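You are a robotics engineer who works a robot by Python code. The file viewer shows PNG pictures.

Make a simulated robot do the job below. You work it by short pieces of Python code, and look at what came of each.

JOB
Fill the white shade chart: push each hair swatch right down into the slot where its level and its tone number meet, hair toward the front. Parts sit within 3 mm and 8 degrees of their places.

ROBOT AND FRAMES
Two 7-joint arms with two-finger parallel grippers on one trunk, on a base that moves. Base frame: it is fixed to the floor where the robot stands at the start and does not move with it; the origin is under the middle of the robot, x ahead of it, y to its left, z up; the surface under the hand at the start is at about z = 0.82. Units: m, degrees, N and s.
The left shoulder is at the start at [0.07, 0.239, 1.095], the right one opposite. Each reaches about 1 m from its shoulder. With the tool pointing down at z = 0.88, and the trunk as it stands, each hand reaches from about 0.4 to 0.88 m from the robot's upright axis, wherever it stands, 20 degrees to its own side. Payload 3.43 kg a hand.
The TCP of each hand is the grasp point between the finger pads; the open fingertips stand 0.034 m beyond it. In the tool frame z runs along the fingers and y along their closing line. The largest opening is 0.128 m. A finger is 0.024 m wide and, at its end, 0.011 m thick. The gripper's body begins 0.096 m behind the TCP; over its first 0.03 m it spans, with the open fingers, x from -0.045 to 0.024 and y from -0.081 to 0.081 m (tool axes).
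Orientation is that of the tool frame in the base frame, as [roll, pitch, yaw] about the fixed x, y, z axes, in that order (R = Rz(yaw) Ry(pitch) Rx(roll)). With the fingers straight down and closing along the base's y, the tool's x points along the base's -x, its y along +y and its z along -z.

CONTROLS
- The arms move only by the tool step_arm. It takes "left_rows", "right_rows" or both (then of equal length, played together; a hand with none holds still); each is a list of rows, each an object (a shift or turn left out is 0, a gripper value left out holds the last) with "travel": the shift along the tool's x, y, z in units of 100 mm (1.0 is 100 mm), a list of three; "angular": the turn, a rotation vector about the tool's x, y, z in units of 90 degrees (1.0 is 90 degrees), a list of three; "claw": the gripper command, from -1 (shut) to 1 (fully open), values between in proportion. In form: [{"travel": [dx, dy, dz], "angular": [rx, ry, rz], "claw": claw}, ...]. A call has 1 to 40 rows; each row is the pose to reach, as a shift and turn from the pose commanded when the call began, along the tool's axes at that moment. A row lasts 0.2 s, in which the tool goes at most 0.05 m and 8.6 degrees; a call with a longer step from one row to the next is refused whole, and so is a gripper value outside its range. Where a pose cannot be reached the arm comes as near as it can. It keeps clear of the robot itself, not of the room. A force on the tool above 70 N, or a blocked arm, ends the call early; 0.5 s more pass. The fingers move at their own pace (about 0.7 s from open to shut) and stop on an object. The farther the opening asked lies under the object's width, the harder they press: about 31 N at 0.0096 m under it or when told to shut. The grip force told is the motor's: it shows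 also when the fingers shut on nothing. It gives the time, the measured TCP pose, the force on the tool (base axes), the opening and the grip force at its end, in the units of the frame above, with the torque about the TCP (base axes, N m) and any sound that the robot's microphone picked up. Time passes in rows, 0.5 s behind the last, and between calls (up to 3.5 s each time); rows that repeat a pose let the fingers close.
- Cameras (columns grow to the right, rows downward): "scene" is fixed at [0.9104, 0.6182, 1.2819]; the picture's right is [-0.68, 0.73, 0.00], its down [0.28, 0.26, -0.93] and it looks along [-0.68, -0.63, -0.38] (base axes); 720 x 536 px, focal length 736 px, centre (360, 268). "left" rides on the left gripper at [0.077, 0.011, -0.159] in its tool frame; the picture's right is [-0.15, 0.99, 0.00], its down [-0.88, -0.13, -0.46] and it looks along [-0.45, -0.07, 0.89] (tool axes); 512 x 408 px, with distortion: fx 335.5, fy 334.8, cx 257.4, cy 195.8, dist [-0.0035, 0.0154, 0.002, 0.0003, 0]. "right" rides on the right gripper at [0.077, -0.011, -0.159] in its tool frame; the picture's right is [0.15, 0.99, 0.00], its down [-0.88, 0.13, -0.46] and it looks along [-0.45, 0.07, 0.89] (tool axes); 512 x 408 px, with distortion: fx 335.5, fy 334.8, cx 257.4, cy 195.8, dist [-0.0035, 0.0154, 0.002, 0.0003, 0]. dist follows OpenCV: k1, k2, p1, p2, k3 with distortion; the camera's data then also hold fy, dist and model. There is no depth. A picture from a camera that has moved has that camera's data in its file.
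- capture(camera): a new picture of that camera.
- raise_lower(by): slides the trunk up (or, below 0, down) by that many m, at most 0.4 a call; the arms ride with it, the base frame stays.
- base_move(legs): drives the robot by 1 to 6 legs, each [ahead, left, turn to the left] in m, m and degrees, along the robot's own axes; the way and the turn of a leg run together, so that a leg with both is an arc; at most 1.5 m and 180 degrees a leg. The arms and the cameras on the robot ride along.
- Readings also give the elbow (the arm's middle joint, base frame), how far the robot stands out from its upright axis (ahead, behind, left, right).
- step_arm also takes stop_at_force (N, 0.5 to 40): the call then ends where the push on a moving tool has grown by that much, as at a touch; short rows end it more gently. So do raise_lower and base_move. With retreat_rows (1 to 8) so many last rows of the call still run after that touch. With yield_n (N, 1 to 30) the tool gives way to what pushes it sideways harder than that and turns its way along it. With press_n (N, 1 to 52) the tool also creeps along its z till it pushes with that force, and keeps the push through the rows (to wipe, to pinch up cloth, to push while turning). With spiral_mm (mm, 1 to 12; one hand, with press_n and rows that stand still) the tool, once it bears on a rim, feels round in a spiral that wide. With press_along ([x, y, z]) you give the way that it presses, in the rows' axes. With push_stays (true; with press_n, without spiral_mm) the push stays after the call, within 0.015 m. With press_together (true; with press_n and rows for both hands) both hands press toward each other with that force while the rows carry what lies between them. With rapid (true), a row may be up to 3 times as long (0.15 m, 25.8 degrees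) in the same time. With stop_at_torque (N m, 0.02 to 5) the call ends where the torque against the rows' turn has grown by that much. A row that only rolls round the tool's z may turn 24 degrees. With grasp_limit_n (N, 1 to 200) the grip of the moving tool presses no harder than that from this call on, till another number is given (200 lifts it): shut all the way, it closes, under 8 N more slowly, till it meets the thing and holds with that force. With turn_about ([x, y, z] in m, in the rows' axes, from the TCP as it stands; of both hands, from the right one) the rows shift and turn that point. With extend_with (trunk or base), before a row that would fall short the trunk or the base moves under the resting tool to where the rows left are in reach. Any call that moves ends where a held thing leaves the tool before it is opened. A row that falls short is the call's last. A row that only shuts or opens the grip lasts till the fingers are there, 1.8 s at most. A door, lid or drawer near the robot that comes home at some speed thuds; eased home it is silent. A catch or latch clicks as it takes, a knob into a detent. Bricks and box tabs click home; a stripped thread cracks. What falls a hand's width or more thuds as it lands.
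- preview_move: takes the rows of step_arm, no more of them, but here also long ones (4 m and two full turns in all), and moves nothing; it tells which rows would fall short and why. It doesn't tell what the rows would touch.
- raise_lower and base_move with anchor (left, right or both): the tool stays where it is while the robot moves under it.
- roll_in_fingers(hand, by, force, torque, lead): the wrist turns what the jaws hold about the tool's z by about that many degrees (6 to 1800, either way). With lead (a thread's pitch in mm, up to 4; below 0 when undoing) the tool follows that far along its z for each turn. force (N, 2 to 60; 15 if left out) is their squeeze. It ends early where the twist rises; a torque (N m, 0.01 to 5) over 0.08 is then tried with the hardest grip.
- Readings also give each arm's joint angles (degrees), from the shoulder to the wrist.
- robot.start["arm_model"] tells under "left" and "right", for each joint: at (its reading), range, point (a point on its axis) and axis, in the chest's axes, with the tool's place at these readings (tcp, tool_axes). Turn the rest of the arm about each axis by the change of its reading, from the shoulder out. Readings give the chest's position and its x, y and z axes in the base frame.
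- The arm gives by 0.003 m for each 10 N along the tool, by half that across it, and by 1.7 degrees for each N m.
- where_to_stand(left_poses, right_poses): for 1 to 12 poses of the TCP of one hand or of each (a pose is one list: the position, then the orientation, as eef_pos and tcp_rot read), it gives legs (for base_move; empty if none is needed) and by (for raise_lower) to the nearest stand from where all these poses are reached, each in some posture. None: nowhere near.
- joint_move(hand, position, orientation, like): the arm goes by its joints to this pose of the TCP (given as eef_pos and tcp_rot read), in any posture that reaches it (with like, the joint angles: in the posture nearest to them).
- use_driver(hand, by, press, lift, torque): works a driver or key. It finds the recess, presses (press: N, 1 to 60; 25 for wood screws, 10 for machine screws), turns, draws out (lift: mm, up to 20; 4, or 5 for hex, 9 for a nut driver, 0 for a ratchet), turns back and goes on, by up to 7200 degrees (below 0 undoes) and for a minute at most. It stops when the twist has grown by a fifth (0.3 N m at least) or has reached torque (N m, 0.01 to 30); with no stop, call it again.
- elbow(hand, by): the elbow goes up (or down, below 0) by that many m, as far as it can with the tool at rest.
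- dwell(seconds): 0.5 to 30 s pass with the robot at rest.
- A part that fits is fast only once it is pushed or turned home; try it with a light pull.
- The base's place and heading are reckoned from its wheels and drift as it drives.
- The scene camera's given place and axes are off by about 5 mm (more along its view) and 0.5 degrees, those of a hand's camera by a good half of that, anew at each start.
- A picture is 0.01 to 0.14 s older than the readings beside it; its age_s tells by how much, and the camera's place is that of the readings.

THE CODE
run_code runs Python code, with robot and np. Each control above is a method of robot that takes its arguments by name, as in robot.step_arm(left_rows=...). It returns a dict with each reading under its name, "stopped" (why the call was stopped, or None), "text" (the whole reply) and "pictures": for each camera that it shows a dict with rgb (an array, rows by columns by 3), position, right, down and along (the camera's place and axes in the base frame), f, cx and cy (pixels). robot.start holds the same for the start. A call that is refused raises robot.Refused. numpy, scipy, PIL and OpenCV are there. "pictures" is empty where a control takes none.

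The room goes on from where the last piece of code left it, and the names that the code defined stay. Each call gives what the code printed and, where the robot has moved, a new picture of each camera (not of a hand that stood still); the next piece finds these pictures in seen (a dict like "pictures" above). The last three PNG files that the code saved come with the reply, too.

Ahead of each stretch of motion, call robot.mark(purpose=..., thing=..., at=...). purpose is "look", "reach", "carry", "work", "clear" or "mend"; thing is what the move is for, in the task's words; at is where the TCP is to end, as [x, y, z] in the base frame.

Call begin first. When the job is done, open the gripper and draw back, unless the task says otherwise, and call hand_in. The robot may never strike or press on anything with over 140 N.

Request:
begin()

```text
The code runs in /workdir/runs/start0.
clock: 0.0
left_eef_pos: [0.5301, 0.4243, 1.0945]
left_tcp_rot: [-179.9, -0.1, 179.9]
left_contact_force: [-0.3, -0.2, 0.2]
left_torque: [-0.02, -0.02, 0.0]
left_grip_width: 0.128
left_finger_force: 0.1
left_joint angles: [110.7, 62.0, -80.3, 100.2, 105.6, -115.3, 42.5]
left_elbow: [0.2831, 0.6021, 1.1814]
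right_eef_pos: [0.5165, -0.081, 1.094]
right_tcp_rot: [-179.9, -0.1, -180.0]
right_contact_force: [-1.0, -0.1, -0.2]
right_torque: [0.02, -0.01, 0.01]
right_grip_width: 0.1279
right_finger_force: 0.1
right_joint angles: [108.2, 26.0, -76.3, 104.7, -68.0, 105.9, -96.1]
right_elbow: [0.4478, -0.3983, 1.2279]
trunk travel left (down, up): [-0.575, 0.365]
robot x, y, heading: [0.0003, 0.0035, -0.1]
stands out: [0.589, 0.299, 0.681, 0.469]
chest position: [0.0043, 0.0007, 1.0936]
chest axes: [[1.0, 0.0, -0.0039], [0.0, 1.0, -0.0012], [0.0039, 0.0012, 1.0]]
at 0 s; pictures: scene, right, left
```

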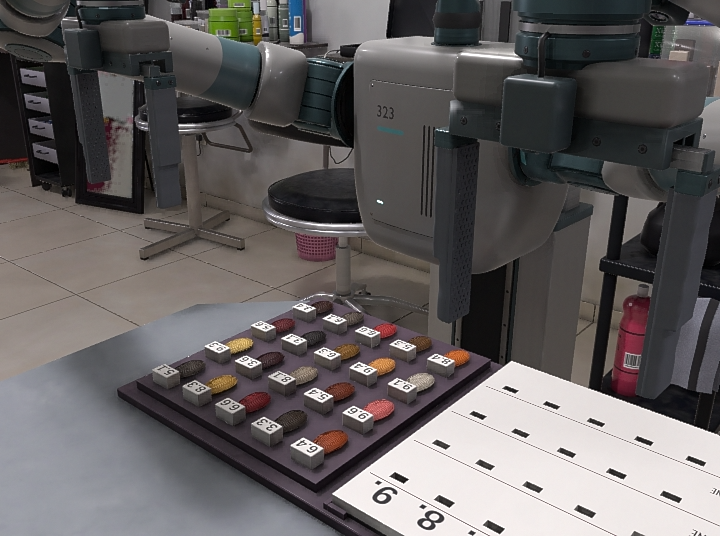

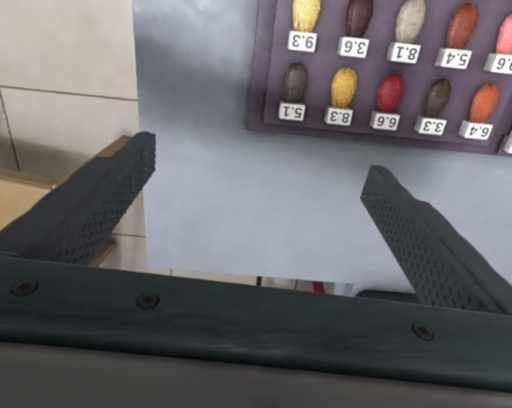

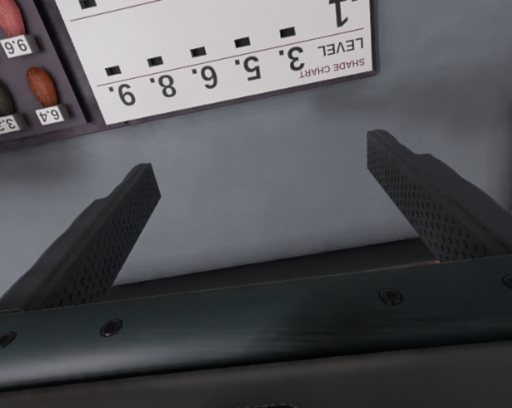

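```python
import numpy as np, cv2, json
from PIL import Image
print(robot.start.keys())
for k,v in robot.start['pictures'].items():
    print(k,{a:(b if a!='rgb' else b.shape) for a,b in v.items()})
print(robot.start['arm_model'])
print([m for m in dir(robot) if not m.startswith('_')])
P=robot.start['pictures']
im=P['scene']['rgb']
Image.fromarray(im[280:536,100:500]).resize((1600,1024),Image.LANCZOS).save('a.png')
Image.fromarray(im[330:536,320:720]).resize((1600,824),Image.LANCZOS).save('b.png')
import os;print(os.listdir('.'))
```

```text
dict_keys(['stopped', 'text', 'clock', 'left_eef_pos', 'left_tcp_rot', 'left_contact_force', 'left_torque', 'left_grip_width', 'left_finger_force', 'left_joint angles', 'left_elbow', 'right_eef_pos', 'right_tcp_rot', 'right_contact_force', 'right_torque', 'right_grip_width', 'right_finger_force', 'right_joint angles', 'right_elbow', 'trunk travel left (down, up)', 'robot x, y, heading', 'stands out', 'chest position', 'chest axes', 'pictures', 'arm_model'])
scene {'position': array([0.9104, 0.6182, 1.2819]), 'right': array([-0.6792,  0.734 ,  0.    ]), 'down': array([ 0.2765,  0.2558, -0.9263]), 'along': array([-0.6799, -0.6291, -0.3767]), 'f': 736.3, 'cx': 360.0, 'cy': 268.0, 'age_s': 0.025, 'rgb': (536, 720, 3)}
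right {'position': array([ 0.4377, -0.0927,  1.2515]), 'right': array([-1.457e-01,  9.893e-01, -7.000e-04]), 'down': array([0.8806, 0.1299, 0.4556]), 'along': array([ 0.4508,  0.0658, -0.8902]), 'f': 335.5, 'cx': 257.4, 'cy': 195.8, 'fy': 334.8, 'dist': array([-0.0035,  0.0154,  0.002 ,  0.0003,  0.    ]), 'model': 'radial', 'age_s': 0.034, 'rgb': (408, 512, 3)}
left {'position': array([0.4533, 0.4352, 1.2538]), 'right': array([ 0.1459,  0.9893, -0.0019]), 'down': array([ 0.8811, -0.1291,  0.4549]), 'along': array([ 0.4499, -0.068 , -0.8905]), 'f': 335.5, 'cx': 257.4, 'cy': 195.8, 'fy': 334.8, 'dist': array([-0.0035,  0.0154,  0.002 ,  0.0003,  0.    ]), 'model': 'radial', 'age_s': 0.013, 'rgb': (408, 512, 3)}
{'left': {'at': [110.65, 62.02, -80.27, 100.16, 105.61, -115.27, 42.55], 'range': [[-66.0, 170.0], [-23.0, 147.0], [-147.0, 147.0], [2.0, 144.0], [-164.0, 164.0], [-115.0, 115.0], [-172.0, 172.0]], 'point': [[0.0657, 0.162, 0.0008], [0.0657, 0.2381, 0.0009], [0.1221, 0.3516, 0.0225], [0.2781, 0.6012, 0.0882], [0.3681, 0.5611, 0.1427], [0.52, 0.4211, 0.2412], [0.5204, 0.4211, 0.1862]], 'axis': [[0.0, -1.0, -0.0012], [-0.3563, -0.0011, 0.9344], [-0.4384, -0.8829, -0.1683], [0.4907, -0.0783, -0.8678], [-0.6638, 0.6116, -0.4305], [-0.6757, -0.7372, -0.0054], [-0.0066, -0.0013, 1.0]], 'slides': [False, False, False, False, False, False, False], 'tcp': [0.5216, 0.4214, 0.0052], 'tool_axes': [[-1.0, -0.0007, -0.0066], [-0.0007, 1.0, 0.0013], [0.0066, 0.0013, -1.0]]}, 'right': {'at': [108.23, 25.98, -76.3, 104.73, -67.99, 105.92, -96.15], 'range': [[-66.0, 170.0], [-23.0, 147.0], [-147.0, 147.0], [2.0, 144.0], [-164.0, 164.0], [-115.0, 115.0], [-172.0, 172.0]], 'point': [[0.0657, -0.1646, 0.0004], [0.0657, -0.2408, 0.0003], [0.1753, -0.2971, 0.0368], [0.4418, -0.4001, 0.1338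], [0.4823, -0.3037, 0.1755], [0.5054, -0.0849, 0.2387], [0.5058, -0.0849, 0.1837]], 'axis': [[0.0, -1.0, -0.0012], [0.3166, 0.0011, -0.9486], [0.8527, -0.4384, 0.2841], [-0.406, -0.2139, 0.8885], [0.101, 0.9558, 0.2763], [-0.9942, 0.107, -0.0067], [0.0069, 0.0014, -1.0]], 'slides': [False, False, False, False, False, False, False], 'tcp': [0.507, -0.0846, 0.0028], 'tool_axes': [[-1.0, -0.0001, -0.0069], [-0.0001, 1.0, 0.0014], [0.0069, 0.0014, -1.0]]}}
['Refused', 'start']
['now.json', '.link', '.new', 'a.png', '.mark', '.shown', 'printed.txt', 'pics', 'b.png']
at 0 s; pictures: a.png, b.png
```

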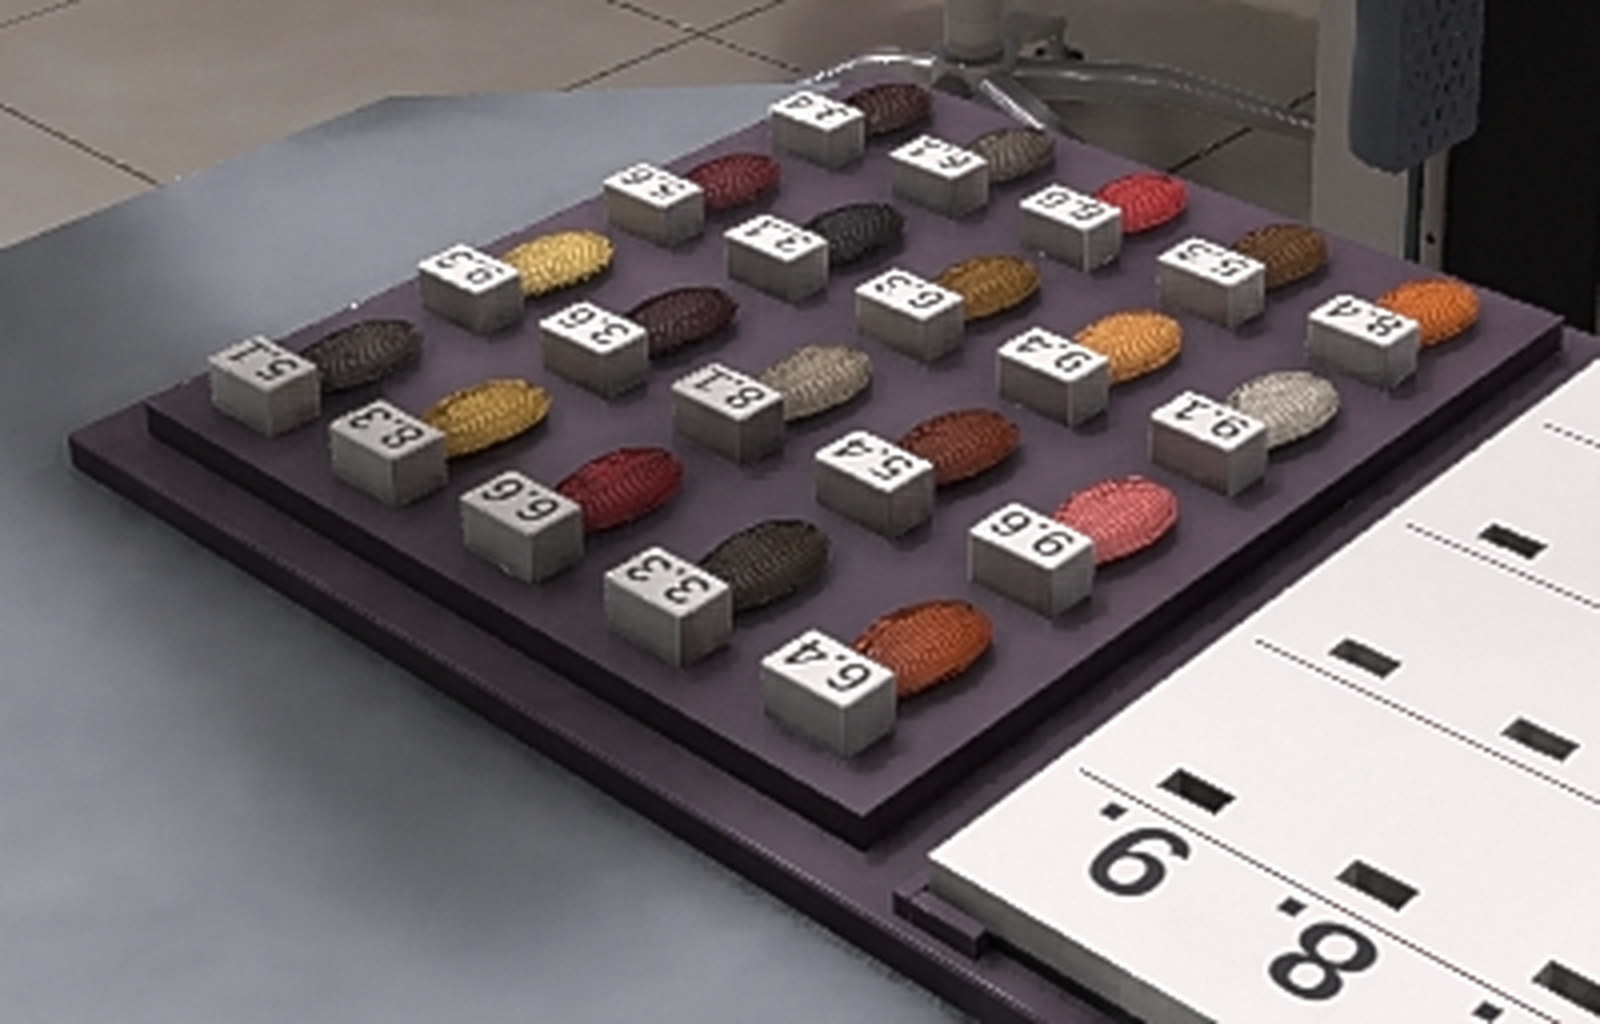

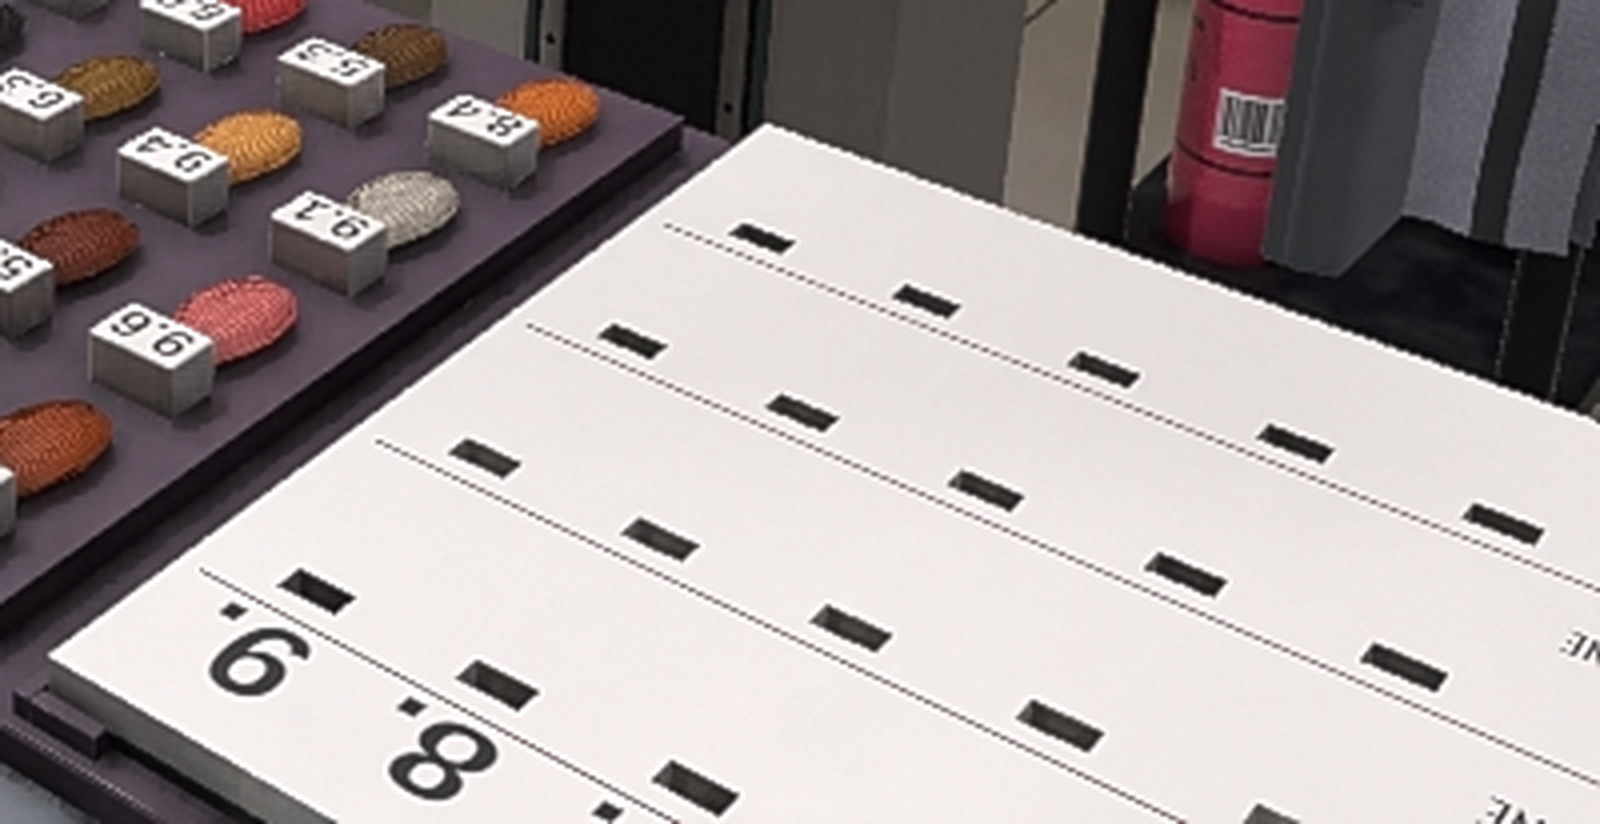

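```python
from scipy.spatial.transform import Rotation as Rot
from scipy.optimize import least_squares
def camR(c):
    R=np.array([c['right'],c['down'],c['along']],float)
    U,_,Vt=np.linalg.svd(R); return U@Vt
def KD(c):
    K=np.array([[c['f'],0,c['cx']],[0,c.get('fy',c['f']),c['cy']],[0,0,1.]])
    return K,np.array(c.get('dist',np.zeros(5)),float)
def proj(c,X):
    X=np.atleast_2d(np.array(X,float)); K,D=KD(c)
    Xc=(X-c['position'])@camR(c).T
    x=Xc[:,0]/Xc[:,2];y=Xc[:,1]/Xc[:,2];r2=x*x+y*y
    k=1+D[0]*r2+D[1]*r2*r2+D[4]*r2**3
    xd=x*k+2*D[2]*x*y+D[3]*(r2+2*x*x); yd=y*k+D[2]*(r2+2*y*y)+2*D[3]*x*y
    return np.stack([K[0,0]*xd+K[0,2],K[1,1]*yd+K[1,2]],1)
def ray(c,uv):
    K,D=KD(c); uv=np.atleast_2d(np.array(uv,float))
    n=cv2.undistortPoints(uv.reshape(-1,1,2),K,D).reshape(-1,2)
    d=np.c_[n,np.ones(len(n))]@camR(c); return d/np.linalg.norm(d,axis=1)[:,None]
def onz(c,uv,z):
    d=ray(c,uv); t=(z-c['position'][2])/d[:,2]; return c['position']+d*t[:,None]
def tri(obs):
    A=np.zeros((3,3));b=np.zeros(3)
    for c,uv in obs:
        d=ray(c,uv)[0];M=np.eye(3)-np.outer(d,d);A+=M;b+=M@c['position']
    X=np.linalg.solve(A,b)
    return X,[np.round(proj(c,X)[0]-uv,1) for c,uv in obs]
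def top(c,z,xr,yr,res=0.0005):
    xs=np.arange(xr[1],xr[0],-res);ys=np.arange(yr[1],yr[0],-res)
    X,Y=np.meshgrid(xs,ys,indexing='ij')
    uv=proj(c,np.c_[X.ravel(),Y.ravel(),np.full(X.size,z)]).reshape(X.shape+(2,)).astype(np.float32)
    return cv2.remap(c['rgb'],uv[...,0],uv[...,1],cv2.INTER_CUBIC)
def zoom(c,box,s,name):
    x0,y0,x1,y1=box
    im=c['rgb'] if isinstance(c,dict) else c
    Image.fromarray(im[y0:y1,x0:x1]).resize(((x1-x0)*s,(y1-y0)*s),Image.BICUBIC).save(name)
S0=robot.start['pictures']
zoom(S0['right'],(232,0,512,170),5,'a.png')
zoom(S0['left'],(0,0,400,160),4,'b.png')
Image.fromarray(top(S0['scene'],0.84,(0.3,0.8),(-0.15,0.55))).save('c.png')
```

```text
at 0 s; pictures: a.png, b.png, c.png
```

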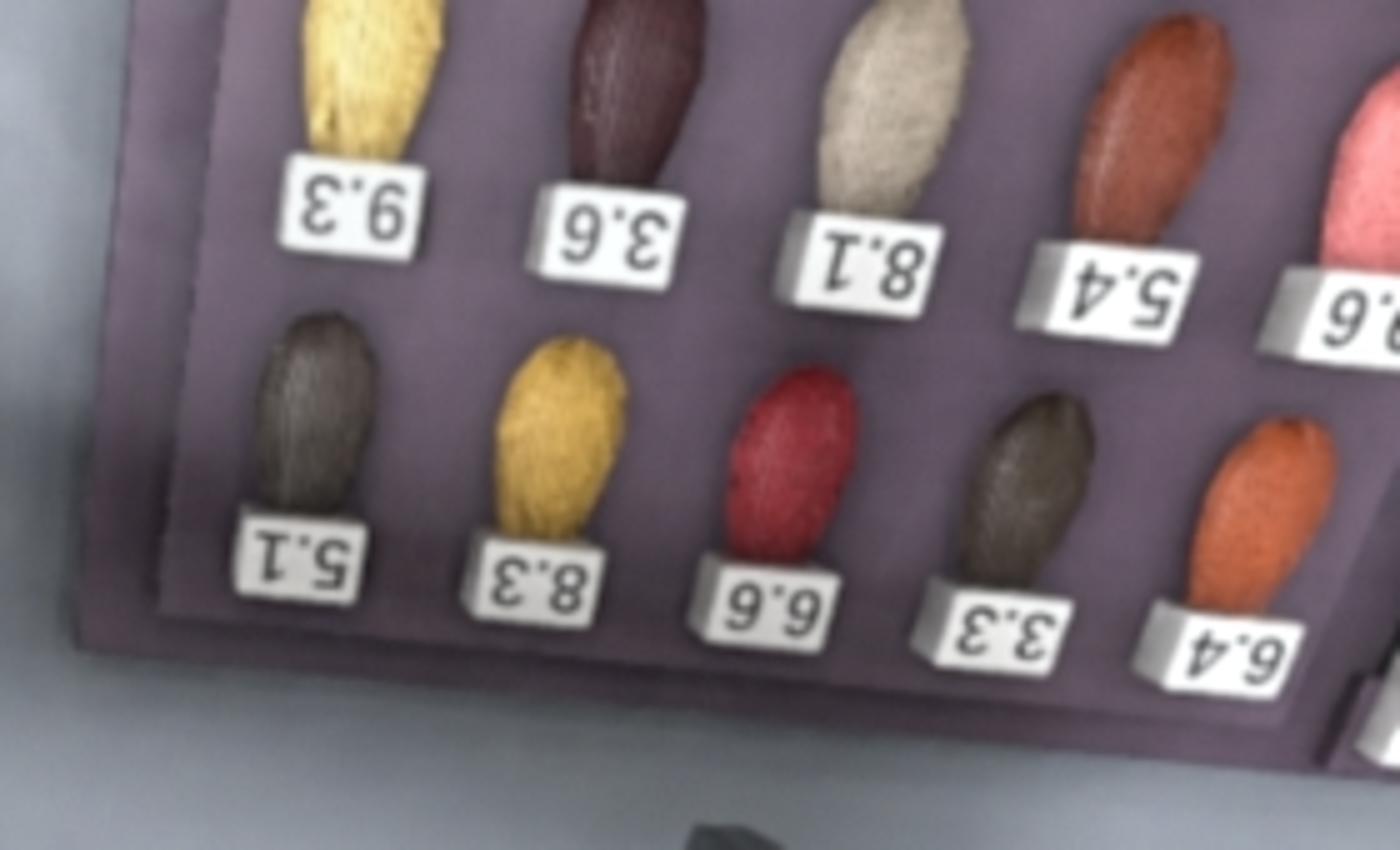

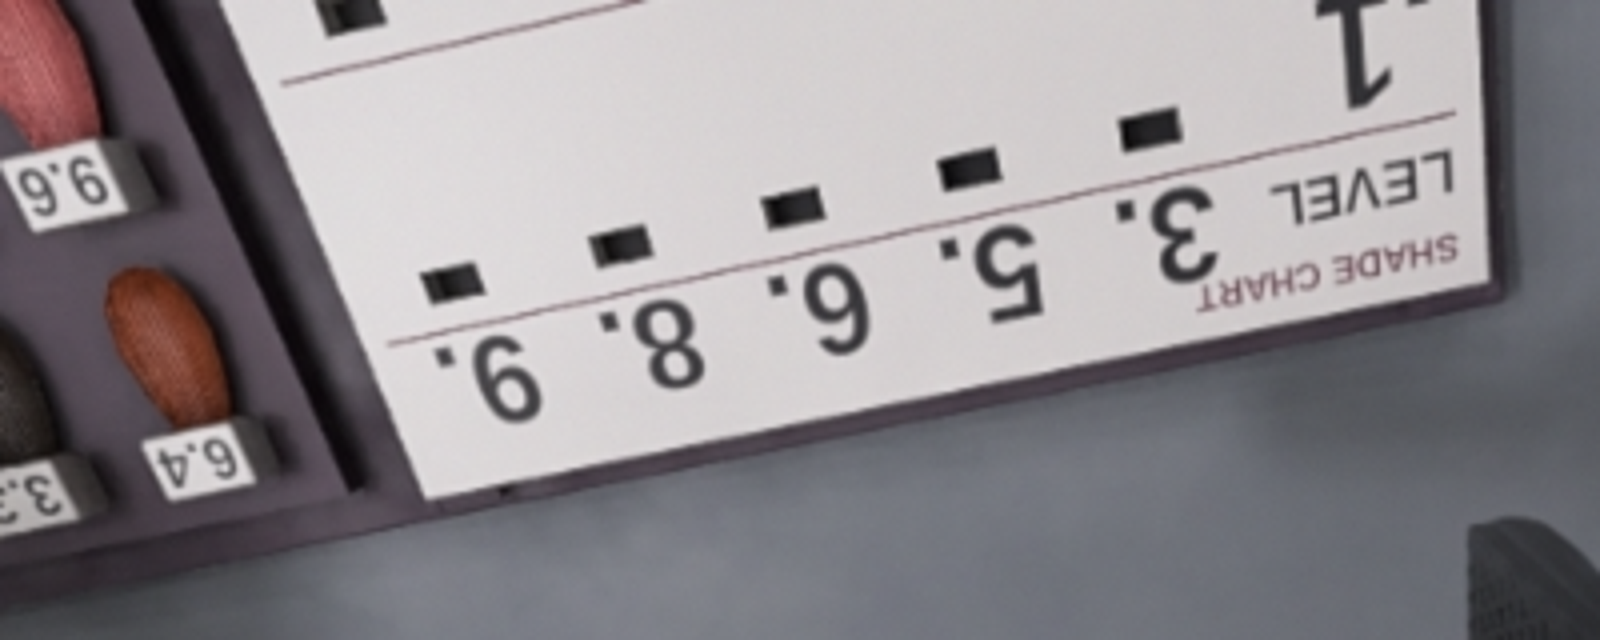

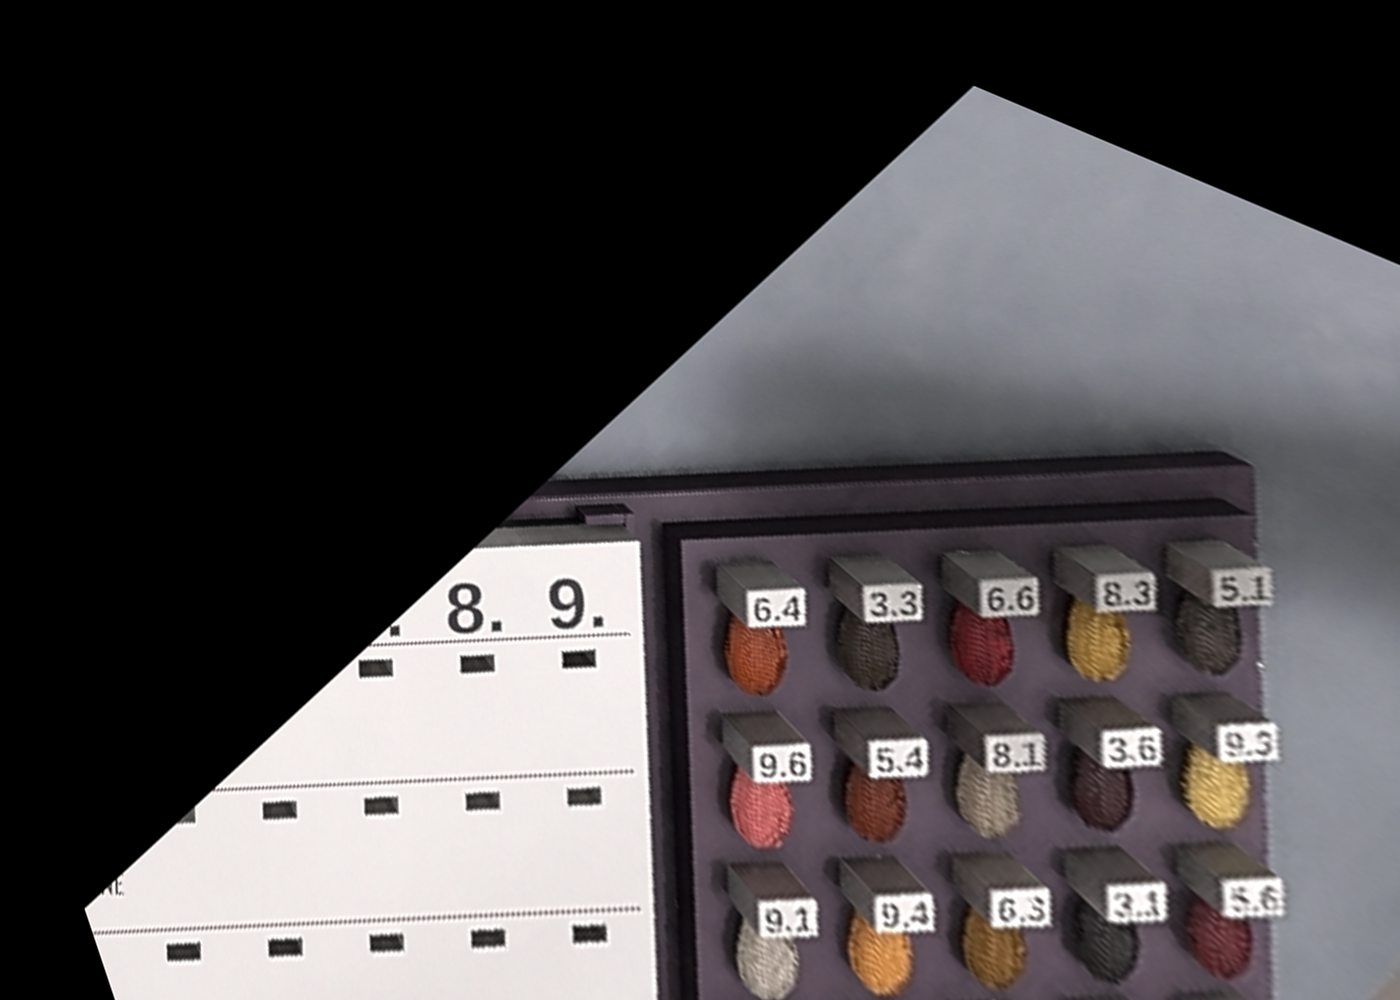

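```python
def p(u,v,s,x0=0,y0=0): return np.array([x0+u/s-0.5,y0+v/s-0.5])
sc,lf,rt=S0['scene'],S0['left'],S0['right']
print('slot9.1',tri([(lf,p(453,283,4)),(sc,p(317,591,4,320,330))]))
print('slot8.1',tri([(lf,p(621,246,4)),(sc,p(498,685,4,320,330))]))
print('slot6.1',tri([(lf,p(793,208,4)),(sc,p(696,788,4,320,330))]))
print('chartcorner',tri([(lf,p(426,500,4)),(sc,p(48,656,4,320,330))]))
print('6.4',tri([(lf,p(198,461,4)),(rt,p(1235,655,5,232,0)),(sc,p(828,670,4,100,280))]))
print('6.4 LR',tri([(lf,p(198,461,4)),(rt,p(1235,655,5,232,0))]))
print('5.1',tri([(rt,p(301,559,5,232,0)),(sc,p(264,364,4,100,280))]))
print('9.3',tri([(rt,p(354,207,5,232,0)),(sc,p(470,270,4,100,280))]))
print('tray corner',tri([(lf,p(347,490,4)),(rt,p(1283,722,5,232,0)),(sc,p(866,817,4,100,280))]))
print('tray corner2',tri([(rt,p(160,612,5,232,0)),(sc,p(148,403,4,100,280))]))
Image.fromarray(top(S0['scene'],0.86,(0.2,0.6),(-0.12,0.3),0.0003)).save('c.png')
Image.fromarray(top(S0['scene'],0.84,(0.18,0.6),(0.1,0.55),0.0004)).save('b.png')
```

```text
slot9.1 (array([0.47451799, 0.2632834 , 0.8440806 ]), [array([ 0.4, -0.3]), array([-0.5, -0.3])])
slot8.1 (array([0.47197854, 0.31373437, 0.84375872]), [array([ 0.3, -0.2]), array([-0.4, -0.2])])
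slot6.1 (array([0.4694545 , 0.36422919, 0.84345034]), [array([ 0.2, -0.1]), array([-0.2, -0.1])])
chartcorner (array([0.53402014, 0.23416773, 0.84511049]), [array([ 0.5, -0.3]), array([-0.7, -0.5])])
6.4 (array([0.5114558 , 0.18113977, 0.85992323]), [array([2.4, 0.5]), array([-2.2,  0.3]), array([ 1.5, -2.8])])
6.4 LR (array([0.5099846 , 0.18102344, 0.86354442]), [array([0., 0.]), array([ 0., -0.])])
5.1 (array([ 0.52222504, -0.04088187,  0.85807873]), [array([-0.7,  0.8]), array([ 1.1, -0. ])])
9.3 (array([ 0.44713344, -0.04421717,  0.85768146]), [array([-1. ,  1.2]), array([ 1.3, -0.2])])
tray corner (array([0.52906683, 0.21193998, 0.84365471]), [array([2.1, 0.5]), array([-2.2,  0.2]), array([ 1.6, -2.9])])
tray corner2 (array([ 0.54337738, -0.07061268,  0.8424307 ]), [array([-0.6,  0.7]), array([1.1, 0. ])])
at 0 s; pictures: c.png, b.png
```

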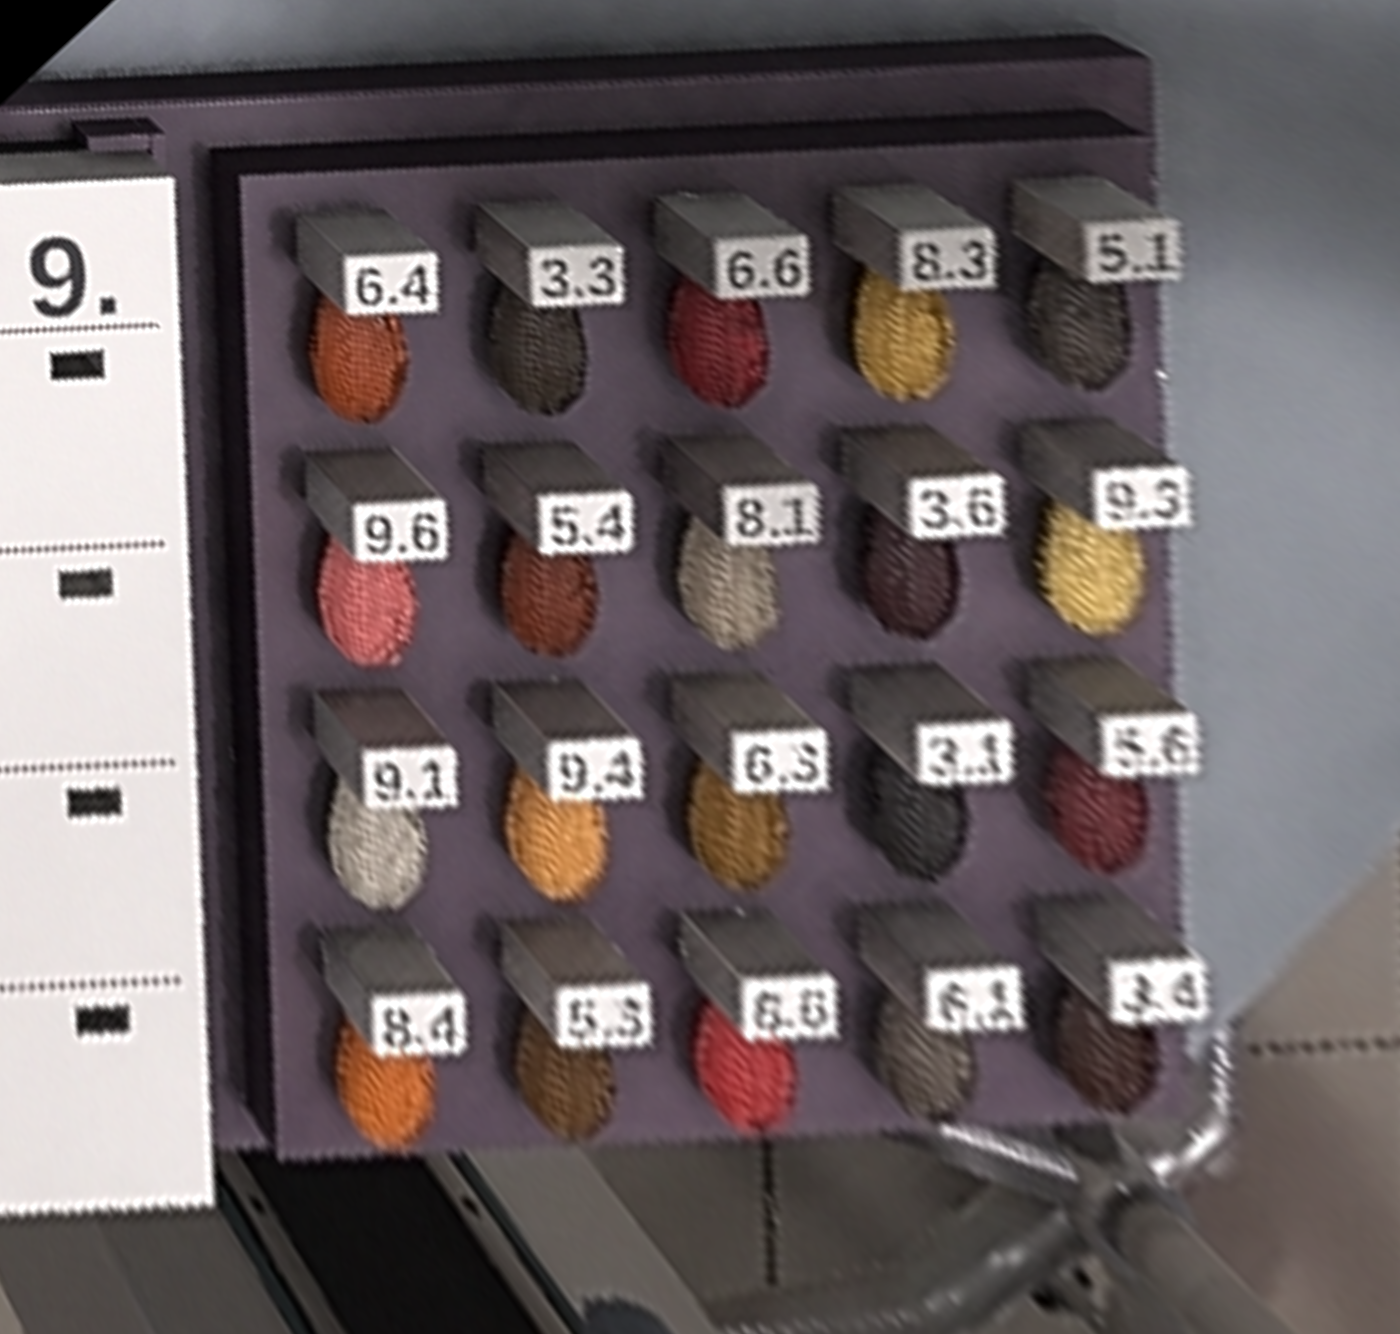

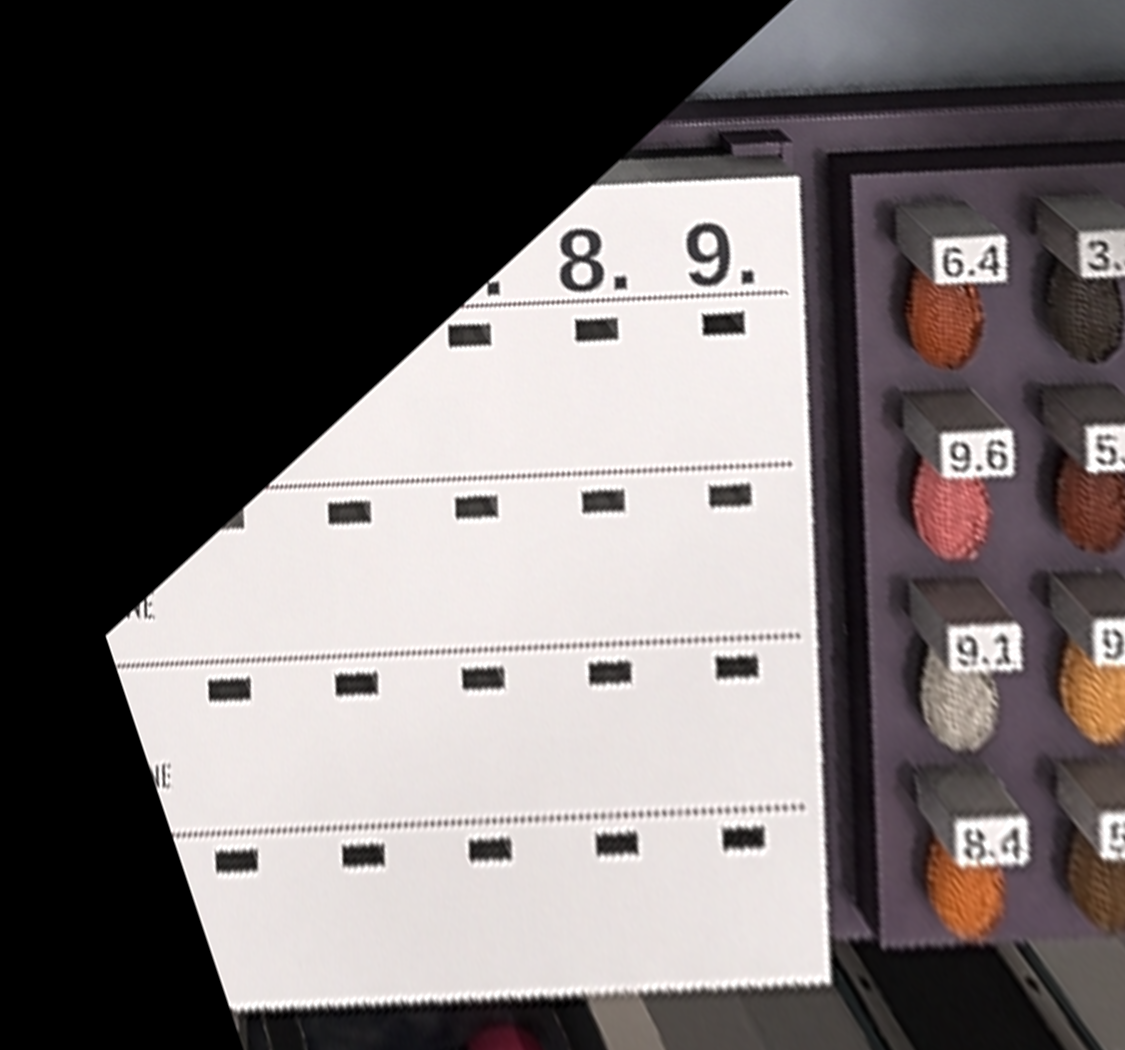

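```python
rot=[180,0,182.8]
pts=[[0.511,0.181],[0.522,-0.041],[0.288,0.170],[0.299,-0.052],[0.474,0.263],[0.464,0.465],[0.268,0.253],[0.258,0.455]]
poses=[q+[0.882]+rot for q in pts]+[pts[i]+[0.95]+rot for i in (1,3,6,7)]
r=robot.where_to_stand(left_poses=poses);print(r)
def Rm(rpy): return Rot.from_euler('xyz',rpy,degrees=True)
def row(p0,R0,p1,R1,claw=None):
    d={'travel':(R0.inv().apply(np.array(p1)-p0)*10).tolist(),'angular':((R0.inv()*R1).as_rotvec()/(np.pi/2)).tolist()}
    if claw is not None: d['claw']=float(claw)
    return d
p0=np.array(robot.start['left_eef_pos']);R0=Rm(robot.start['left_tcp_rot'])
for dx in (0,0.15,0.2,0.25):
    rows=[row(p0,R0,np.array(pts[i]+[0.9])+[dx,0,0],Rm(rot)) for i in (5,0,1,3,2,6,7)]
    try:
        r=robot.preview_move(left_rows=rows);print(dx,r['text'])
    except Exception as e: print(dx,e)
```

```text
{'stopped': None, 'text': 'legs: [[-0.075, -0.075, 0.0]]\nby: -0.1', 'legs': [[-0.075, -0.075, 0.0]], 'by': -0.1, 'pictures': {}}
0 left hand would fall short: row 3, 4, 5, 6, 7 (row 3: the arm would meet the other arm; short by 0.083 m and 0.0 degrees; the last pose is in reach with the trunk moved by -0.1 m; with extend_with the robot looks for a place from which the rows are in reach)
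0.15 left hand would fall short: row 4, 5, 6, 7 (row 4: the arm would meet the other arm; short by 0.13 m and 0.0 degrees; another posture of the arm reaches the last pose; with extend_with the robot looks for a place from which the rows are in reach)
0.2 left hand would fall short: row 4, 5, 6, 7 (row 4: the arm would meet the other arm; short by 0.079 m and 0.0 degrees; another posture of the arm reaches the last pose; with extend_with the robot looks for a place from which the rows are in reach)
0.25 left hand would fall short: row 4, 5, 6, 7 (row 4: the arm would meet the other arm; short by 0.03 m and 0.0 degrees; another posture of the arm reaches the last pose; with extend_with the robot looks for a place from which the rows are in reach)
at 0 s; pictures: scene
```

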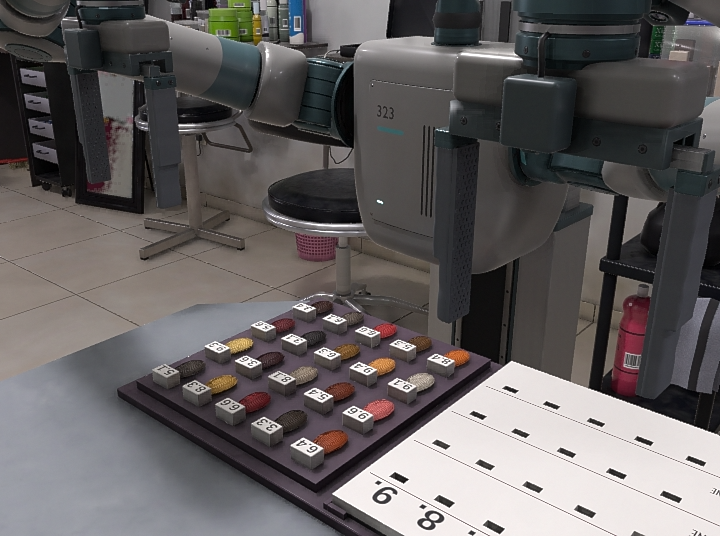

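```python
pr0=np.array(robot.start['right_eef_pos']);Rr0=Rm(robot.start['right_tcp_rot'])
for dx in (0.1,0.15,0.2,0.25):
  for yr in (-0.35,-0.42):
    seq=(5,0,1,3,2,6,7,4,3,7,1,5)
    rows=[row(p0,R0,np.array(pts[i]+[0.885])+[dx,0,0],Rm(rot)) for i in seq]
    rr=[row(pr0,Rr0,[0.50,yr,1.09],Rr0) for i in seq]
    try:
        r=robot.preview_move(left_rows=rows,right_rows=rr);print(dx,yr,r['text'])
    except Exception as e: print(dx,e)
print(r.keys())
```

```text
0.1 -0.35 left hand would fall short: row 6, 7, 10 (row 6: joint 4 at its end (1 is at the shoulder); short by 0.043 m and 0.0 degrees; another posture of the arm reaches the last pose; with extend_with the robot looks for a place from which the rows are in reach)
0.1 -0.42 left hand would fall short: row 6, 7, 10 (row 6: joint 4 at its end (1 is at the shoulder); short by 0.044 m and 0.0 degrees; another posture of the arm reaches the last pose; with extend_with the robot looks for a place from which the rows are in reach)
0.15 -0.35 every row is in reach
0.15 -0.42 every row is in reach
0.2 -0.35 every row is in reach
0.2 -0.42 every row is in reach
0.25 -0.35 every row is in reach
0.25 -0.42 every row is in reach
dict_keys(['stopped', 'text', 'every row is in reach', 'pictures'])
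at 0 s; pictures: scene
```

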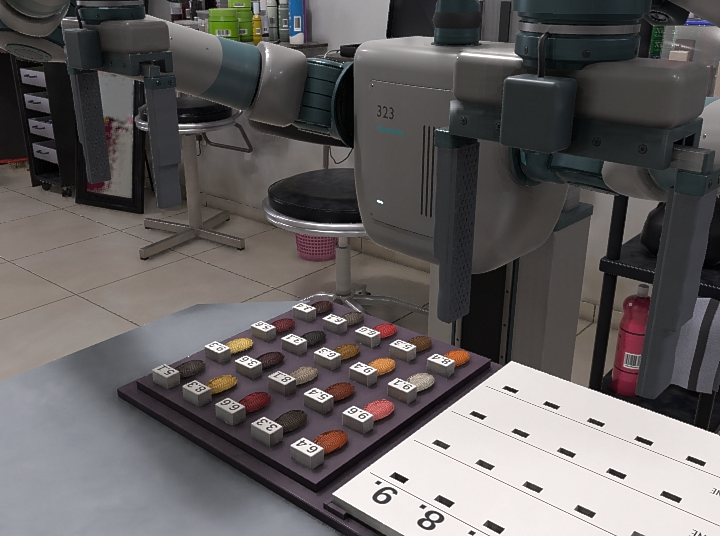

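```python
robot.mark(purpose="reach",thing="hair swatches and shade chart (stand back so that all are in reach)",at=[0.33,0.424,1.094])
r=robot.base_move(legs=[[-0.2,0,0]])
print(r['text']); last=r
print(r['pictures'].keys())
```

```text
clock: 2.3
left_eef_pos: [0.3319, 0.4226, 1.0935]
left_tcp_rot: [-179.9, -0.1, -179.8]
left_contact_force: [-0.8, -0.1, 0.9]
left_torque: [-0.02, 0.03, 0.0]
left_grip_width: 0.128
left_finger_force: 0.0
left_joint angles: [110.6, 62.0, -80.3, 100.0, 105.6, -115.3, 42.5]
left_elbow: [0.0838, 0.6016, 1.181]
right_eef_pos: [0.3192, -0.0826, 1.0922]
right_tcp_rot: [-179.9, -0.2, -179.8]
right_contact_force: [0.4, 0.9, -0.4]
right_torque: [0.01, 0.01, -0.01]
right_grip_width: 0.1279
right_finger_force: 0.0
right_joint angles: [108.2, 25.9, -76.3, 104.6, -68.0, 106.0, -96.2]
right_elbow: [0.2482, -0.4007, 1.2283]
trunk travel left (down, up): [-0.575, 0.365]
robot x, y, heading: [-0.1941, -0.0027, 0.3]
stands out: [0.59, 0.299, 0.681, 0.469]
chest position: [-0.1945, -0.0014, 1.0952]
chest axes: [[1.0, 0.0028, -0.0044], [-0.0028, 1.0, -0.0012], [0.0044, 0.0012, 1.0]]
dict_keys([])
at 2 s; pictures: scene, right, left
```

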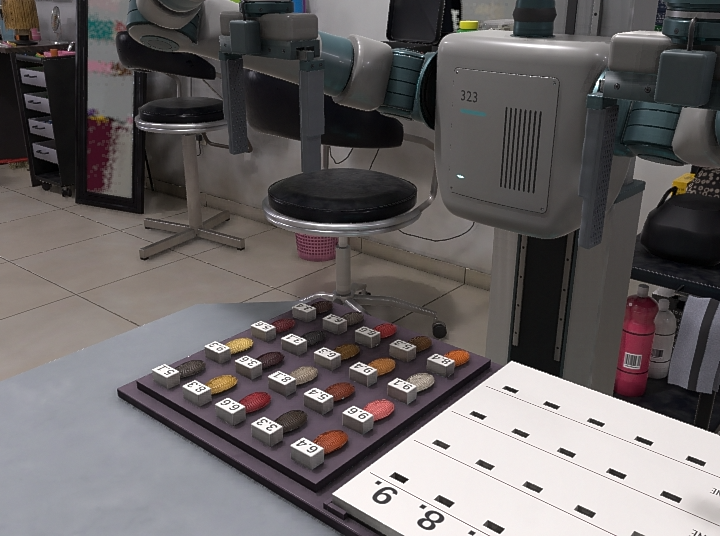

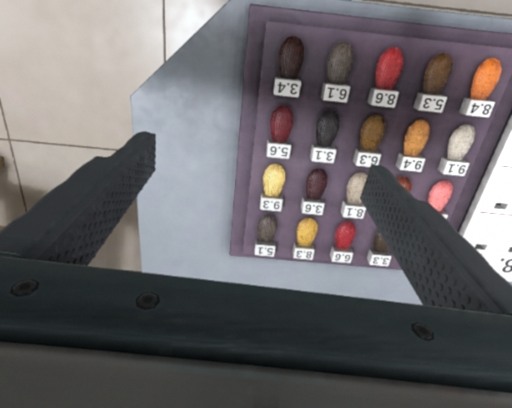

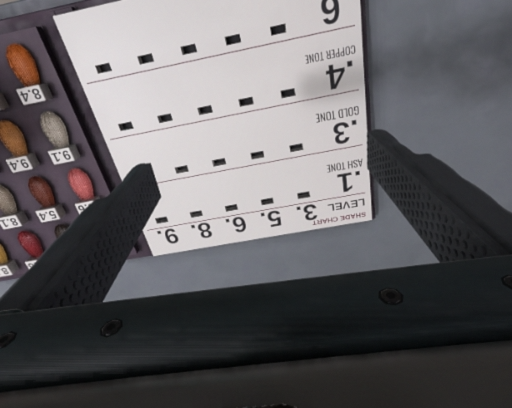

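```python
import copy
S1=copy.deepcopy(seen)
for k,v in S1.items(): print(k,{a:b for a,b in v.items() if a in('position','right','down','along')})
print(last['left_eef_pos'],last['left_tcp_rot'])
Image.fromarray(top(S1['left'],0.844,(0.2,0.56),(0.1,0.56),0.0004)).save('a.png')
Image.fromarray(top(S1['right'],0.862,(0.22,0.56),(-0.1,0.24),0.0003)).save('b.png')
Image.fromarray(top(S0['left'],0.844,(0.2,0.56),(0.1,0.56),0.0004)).save('c.png')
print(open('now.json').read()[:1500]); print(os.listdir('pics'))
```

```text
scene {'position': array([0.9104, 0.6182, 1.2819]), 'right': array([-0.6792,  0.734 ,  0.    ]), 'down': array([ 0.2765,  0.2558, -0.9263]), 'along': array([-0.6799, -0.6291, -0.3767])}
right {'position': array([ 0.2422, -0.0936,  1.2524]), 'right': array([-0.1482,  0.9889, -0.0024]), 'down': array([0.881 , 0.1332, 0.4539]), 'along': array([ 0.4492,  0.0652, -0.8911])}
left {'position': array([0.2542, 0.4347, 1.2546]), 'right': array([ 0.1422,  0.9898, -0.0024]), 'down': array([ 0.8819, -0.1257,  0.4543]), 'along': array([ 0.4493, -0.0667, -0.8909])}
[0.3319, 0.4226, 1.0935] [-179.9, -0.1, -179.8]
{"scene": "pics/018_scene", "right": "pics/018_right", "left": "pics/018_left"}
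['001_scene.png', '007_left.json', '001_right.png', '016_right.json', '000_scene.png', '007_right.json', '000_left.json', '016_left.json', '018_right.png', '001_right.json', '000_left.png', '007_scene.png', '000_scene.json', '016_scene.png', '018_left.png', '016_right.png', '016_scene.json', '000_right.png', '018_right.json', '001_left.png', '001_left.json', '018_left.json', '007_left.png', '007_scene.json', '007_right.png', '018_scene.json', '018_scene.png', '016_left.png', '001_scene.json', '000_right.json']
at 2 s; pictures: a.png, b.png, c.png
```

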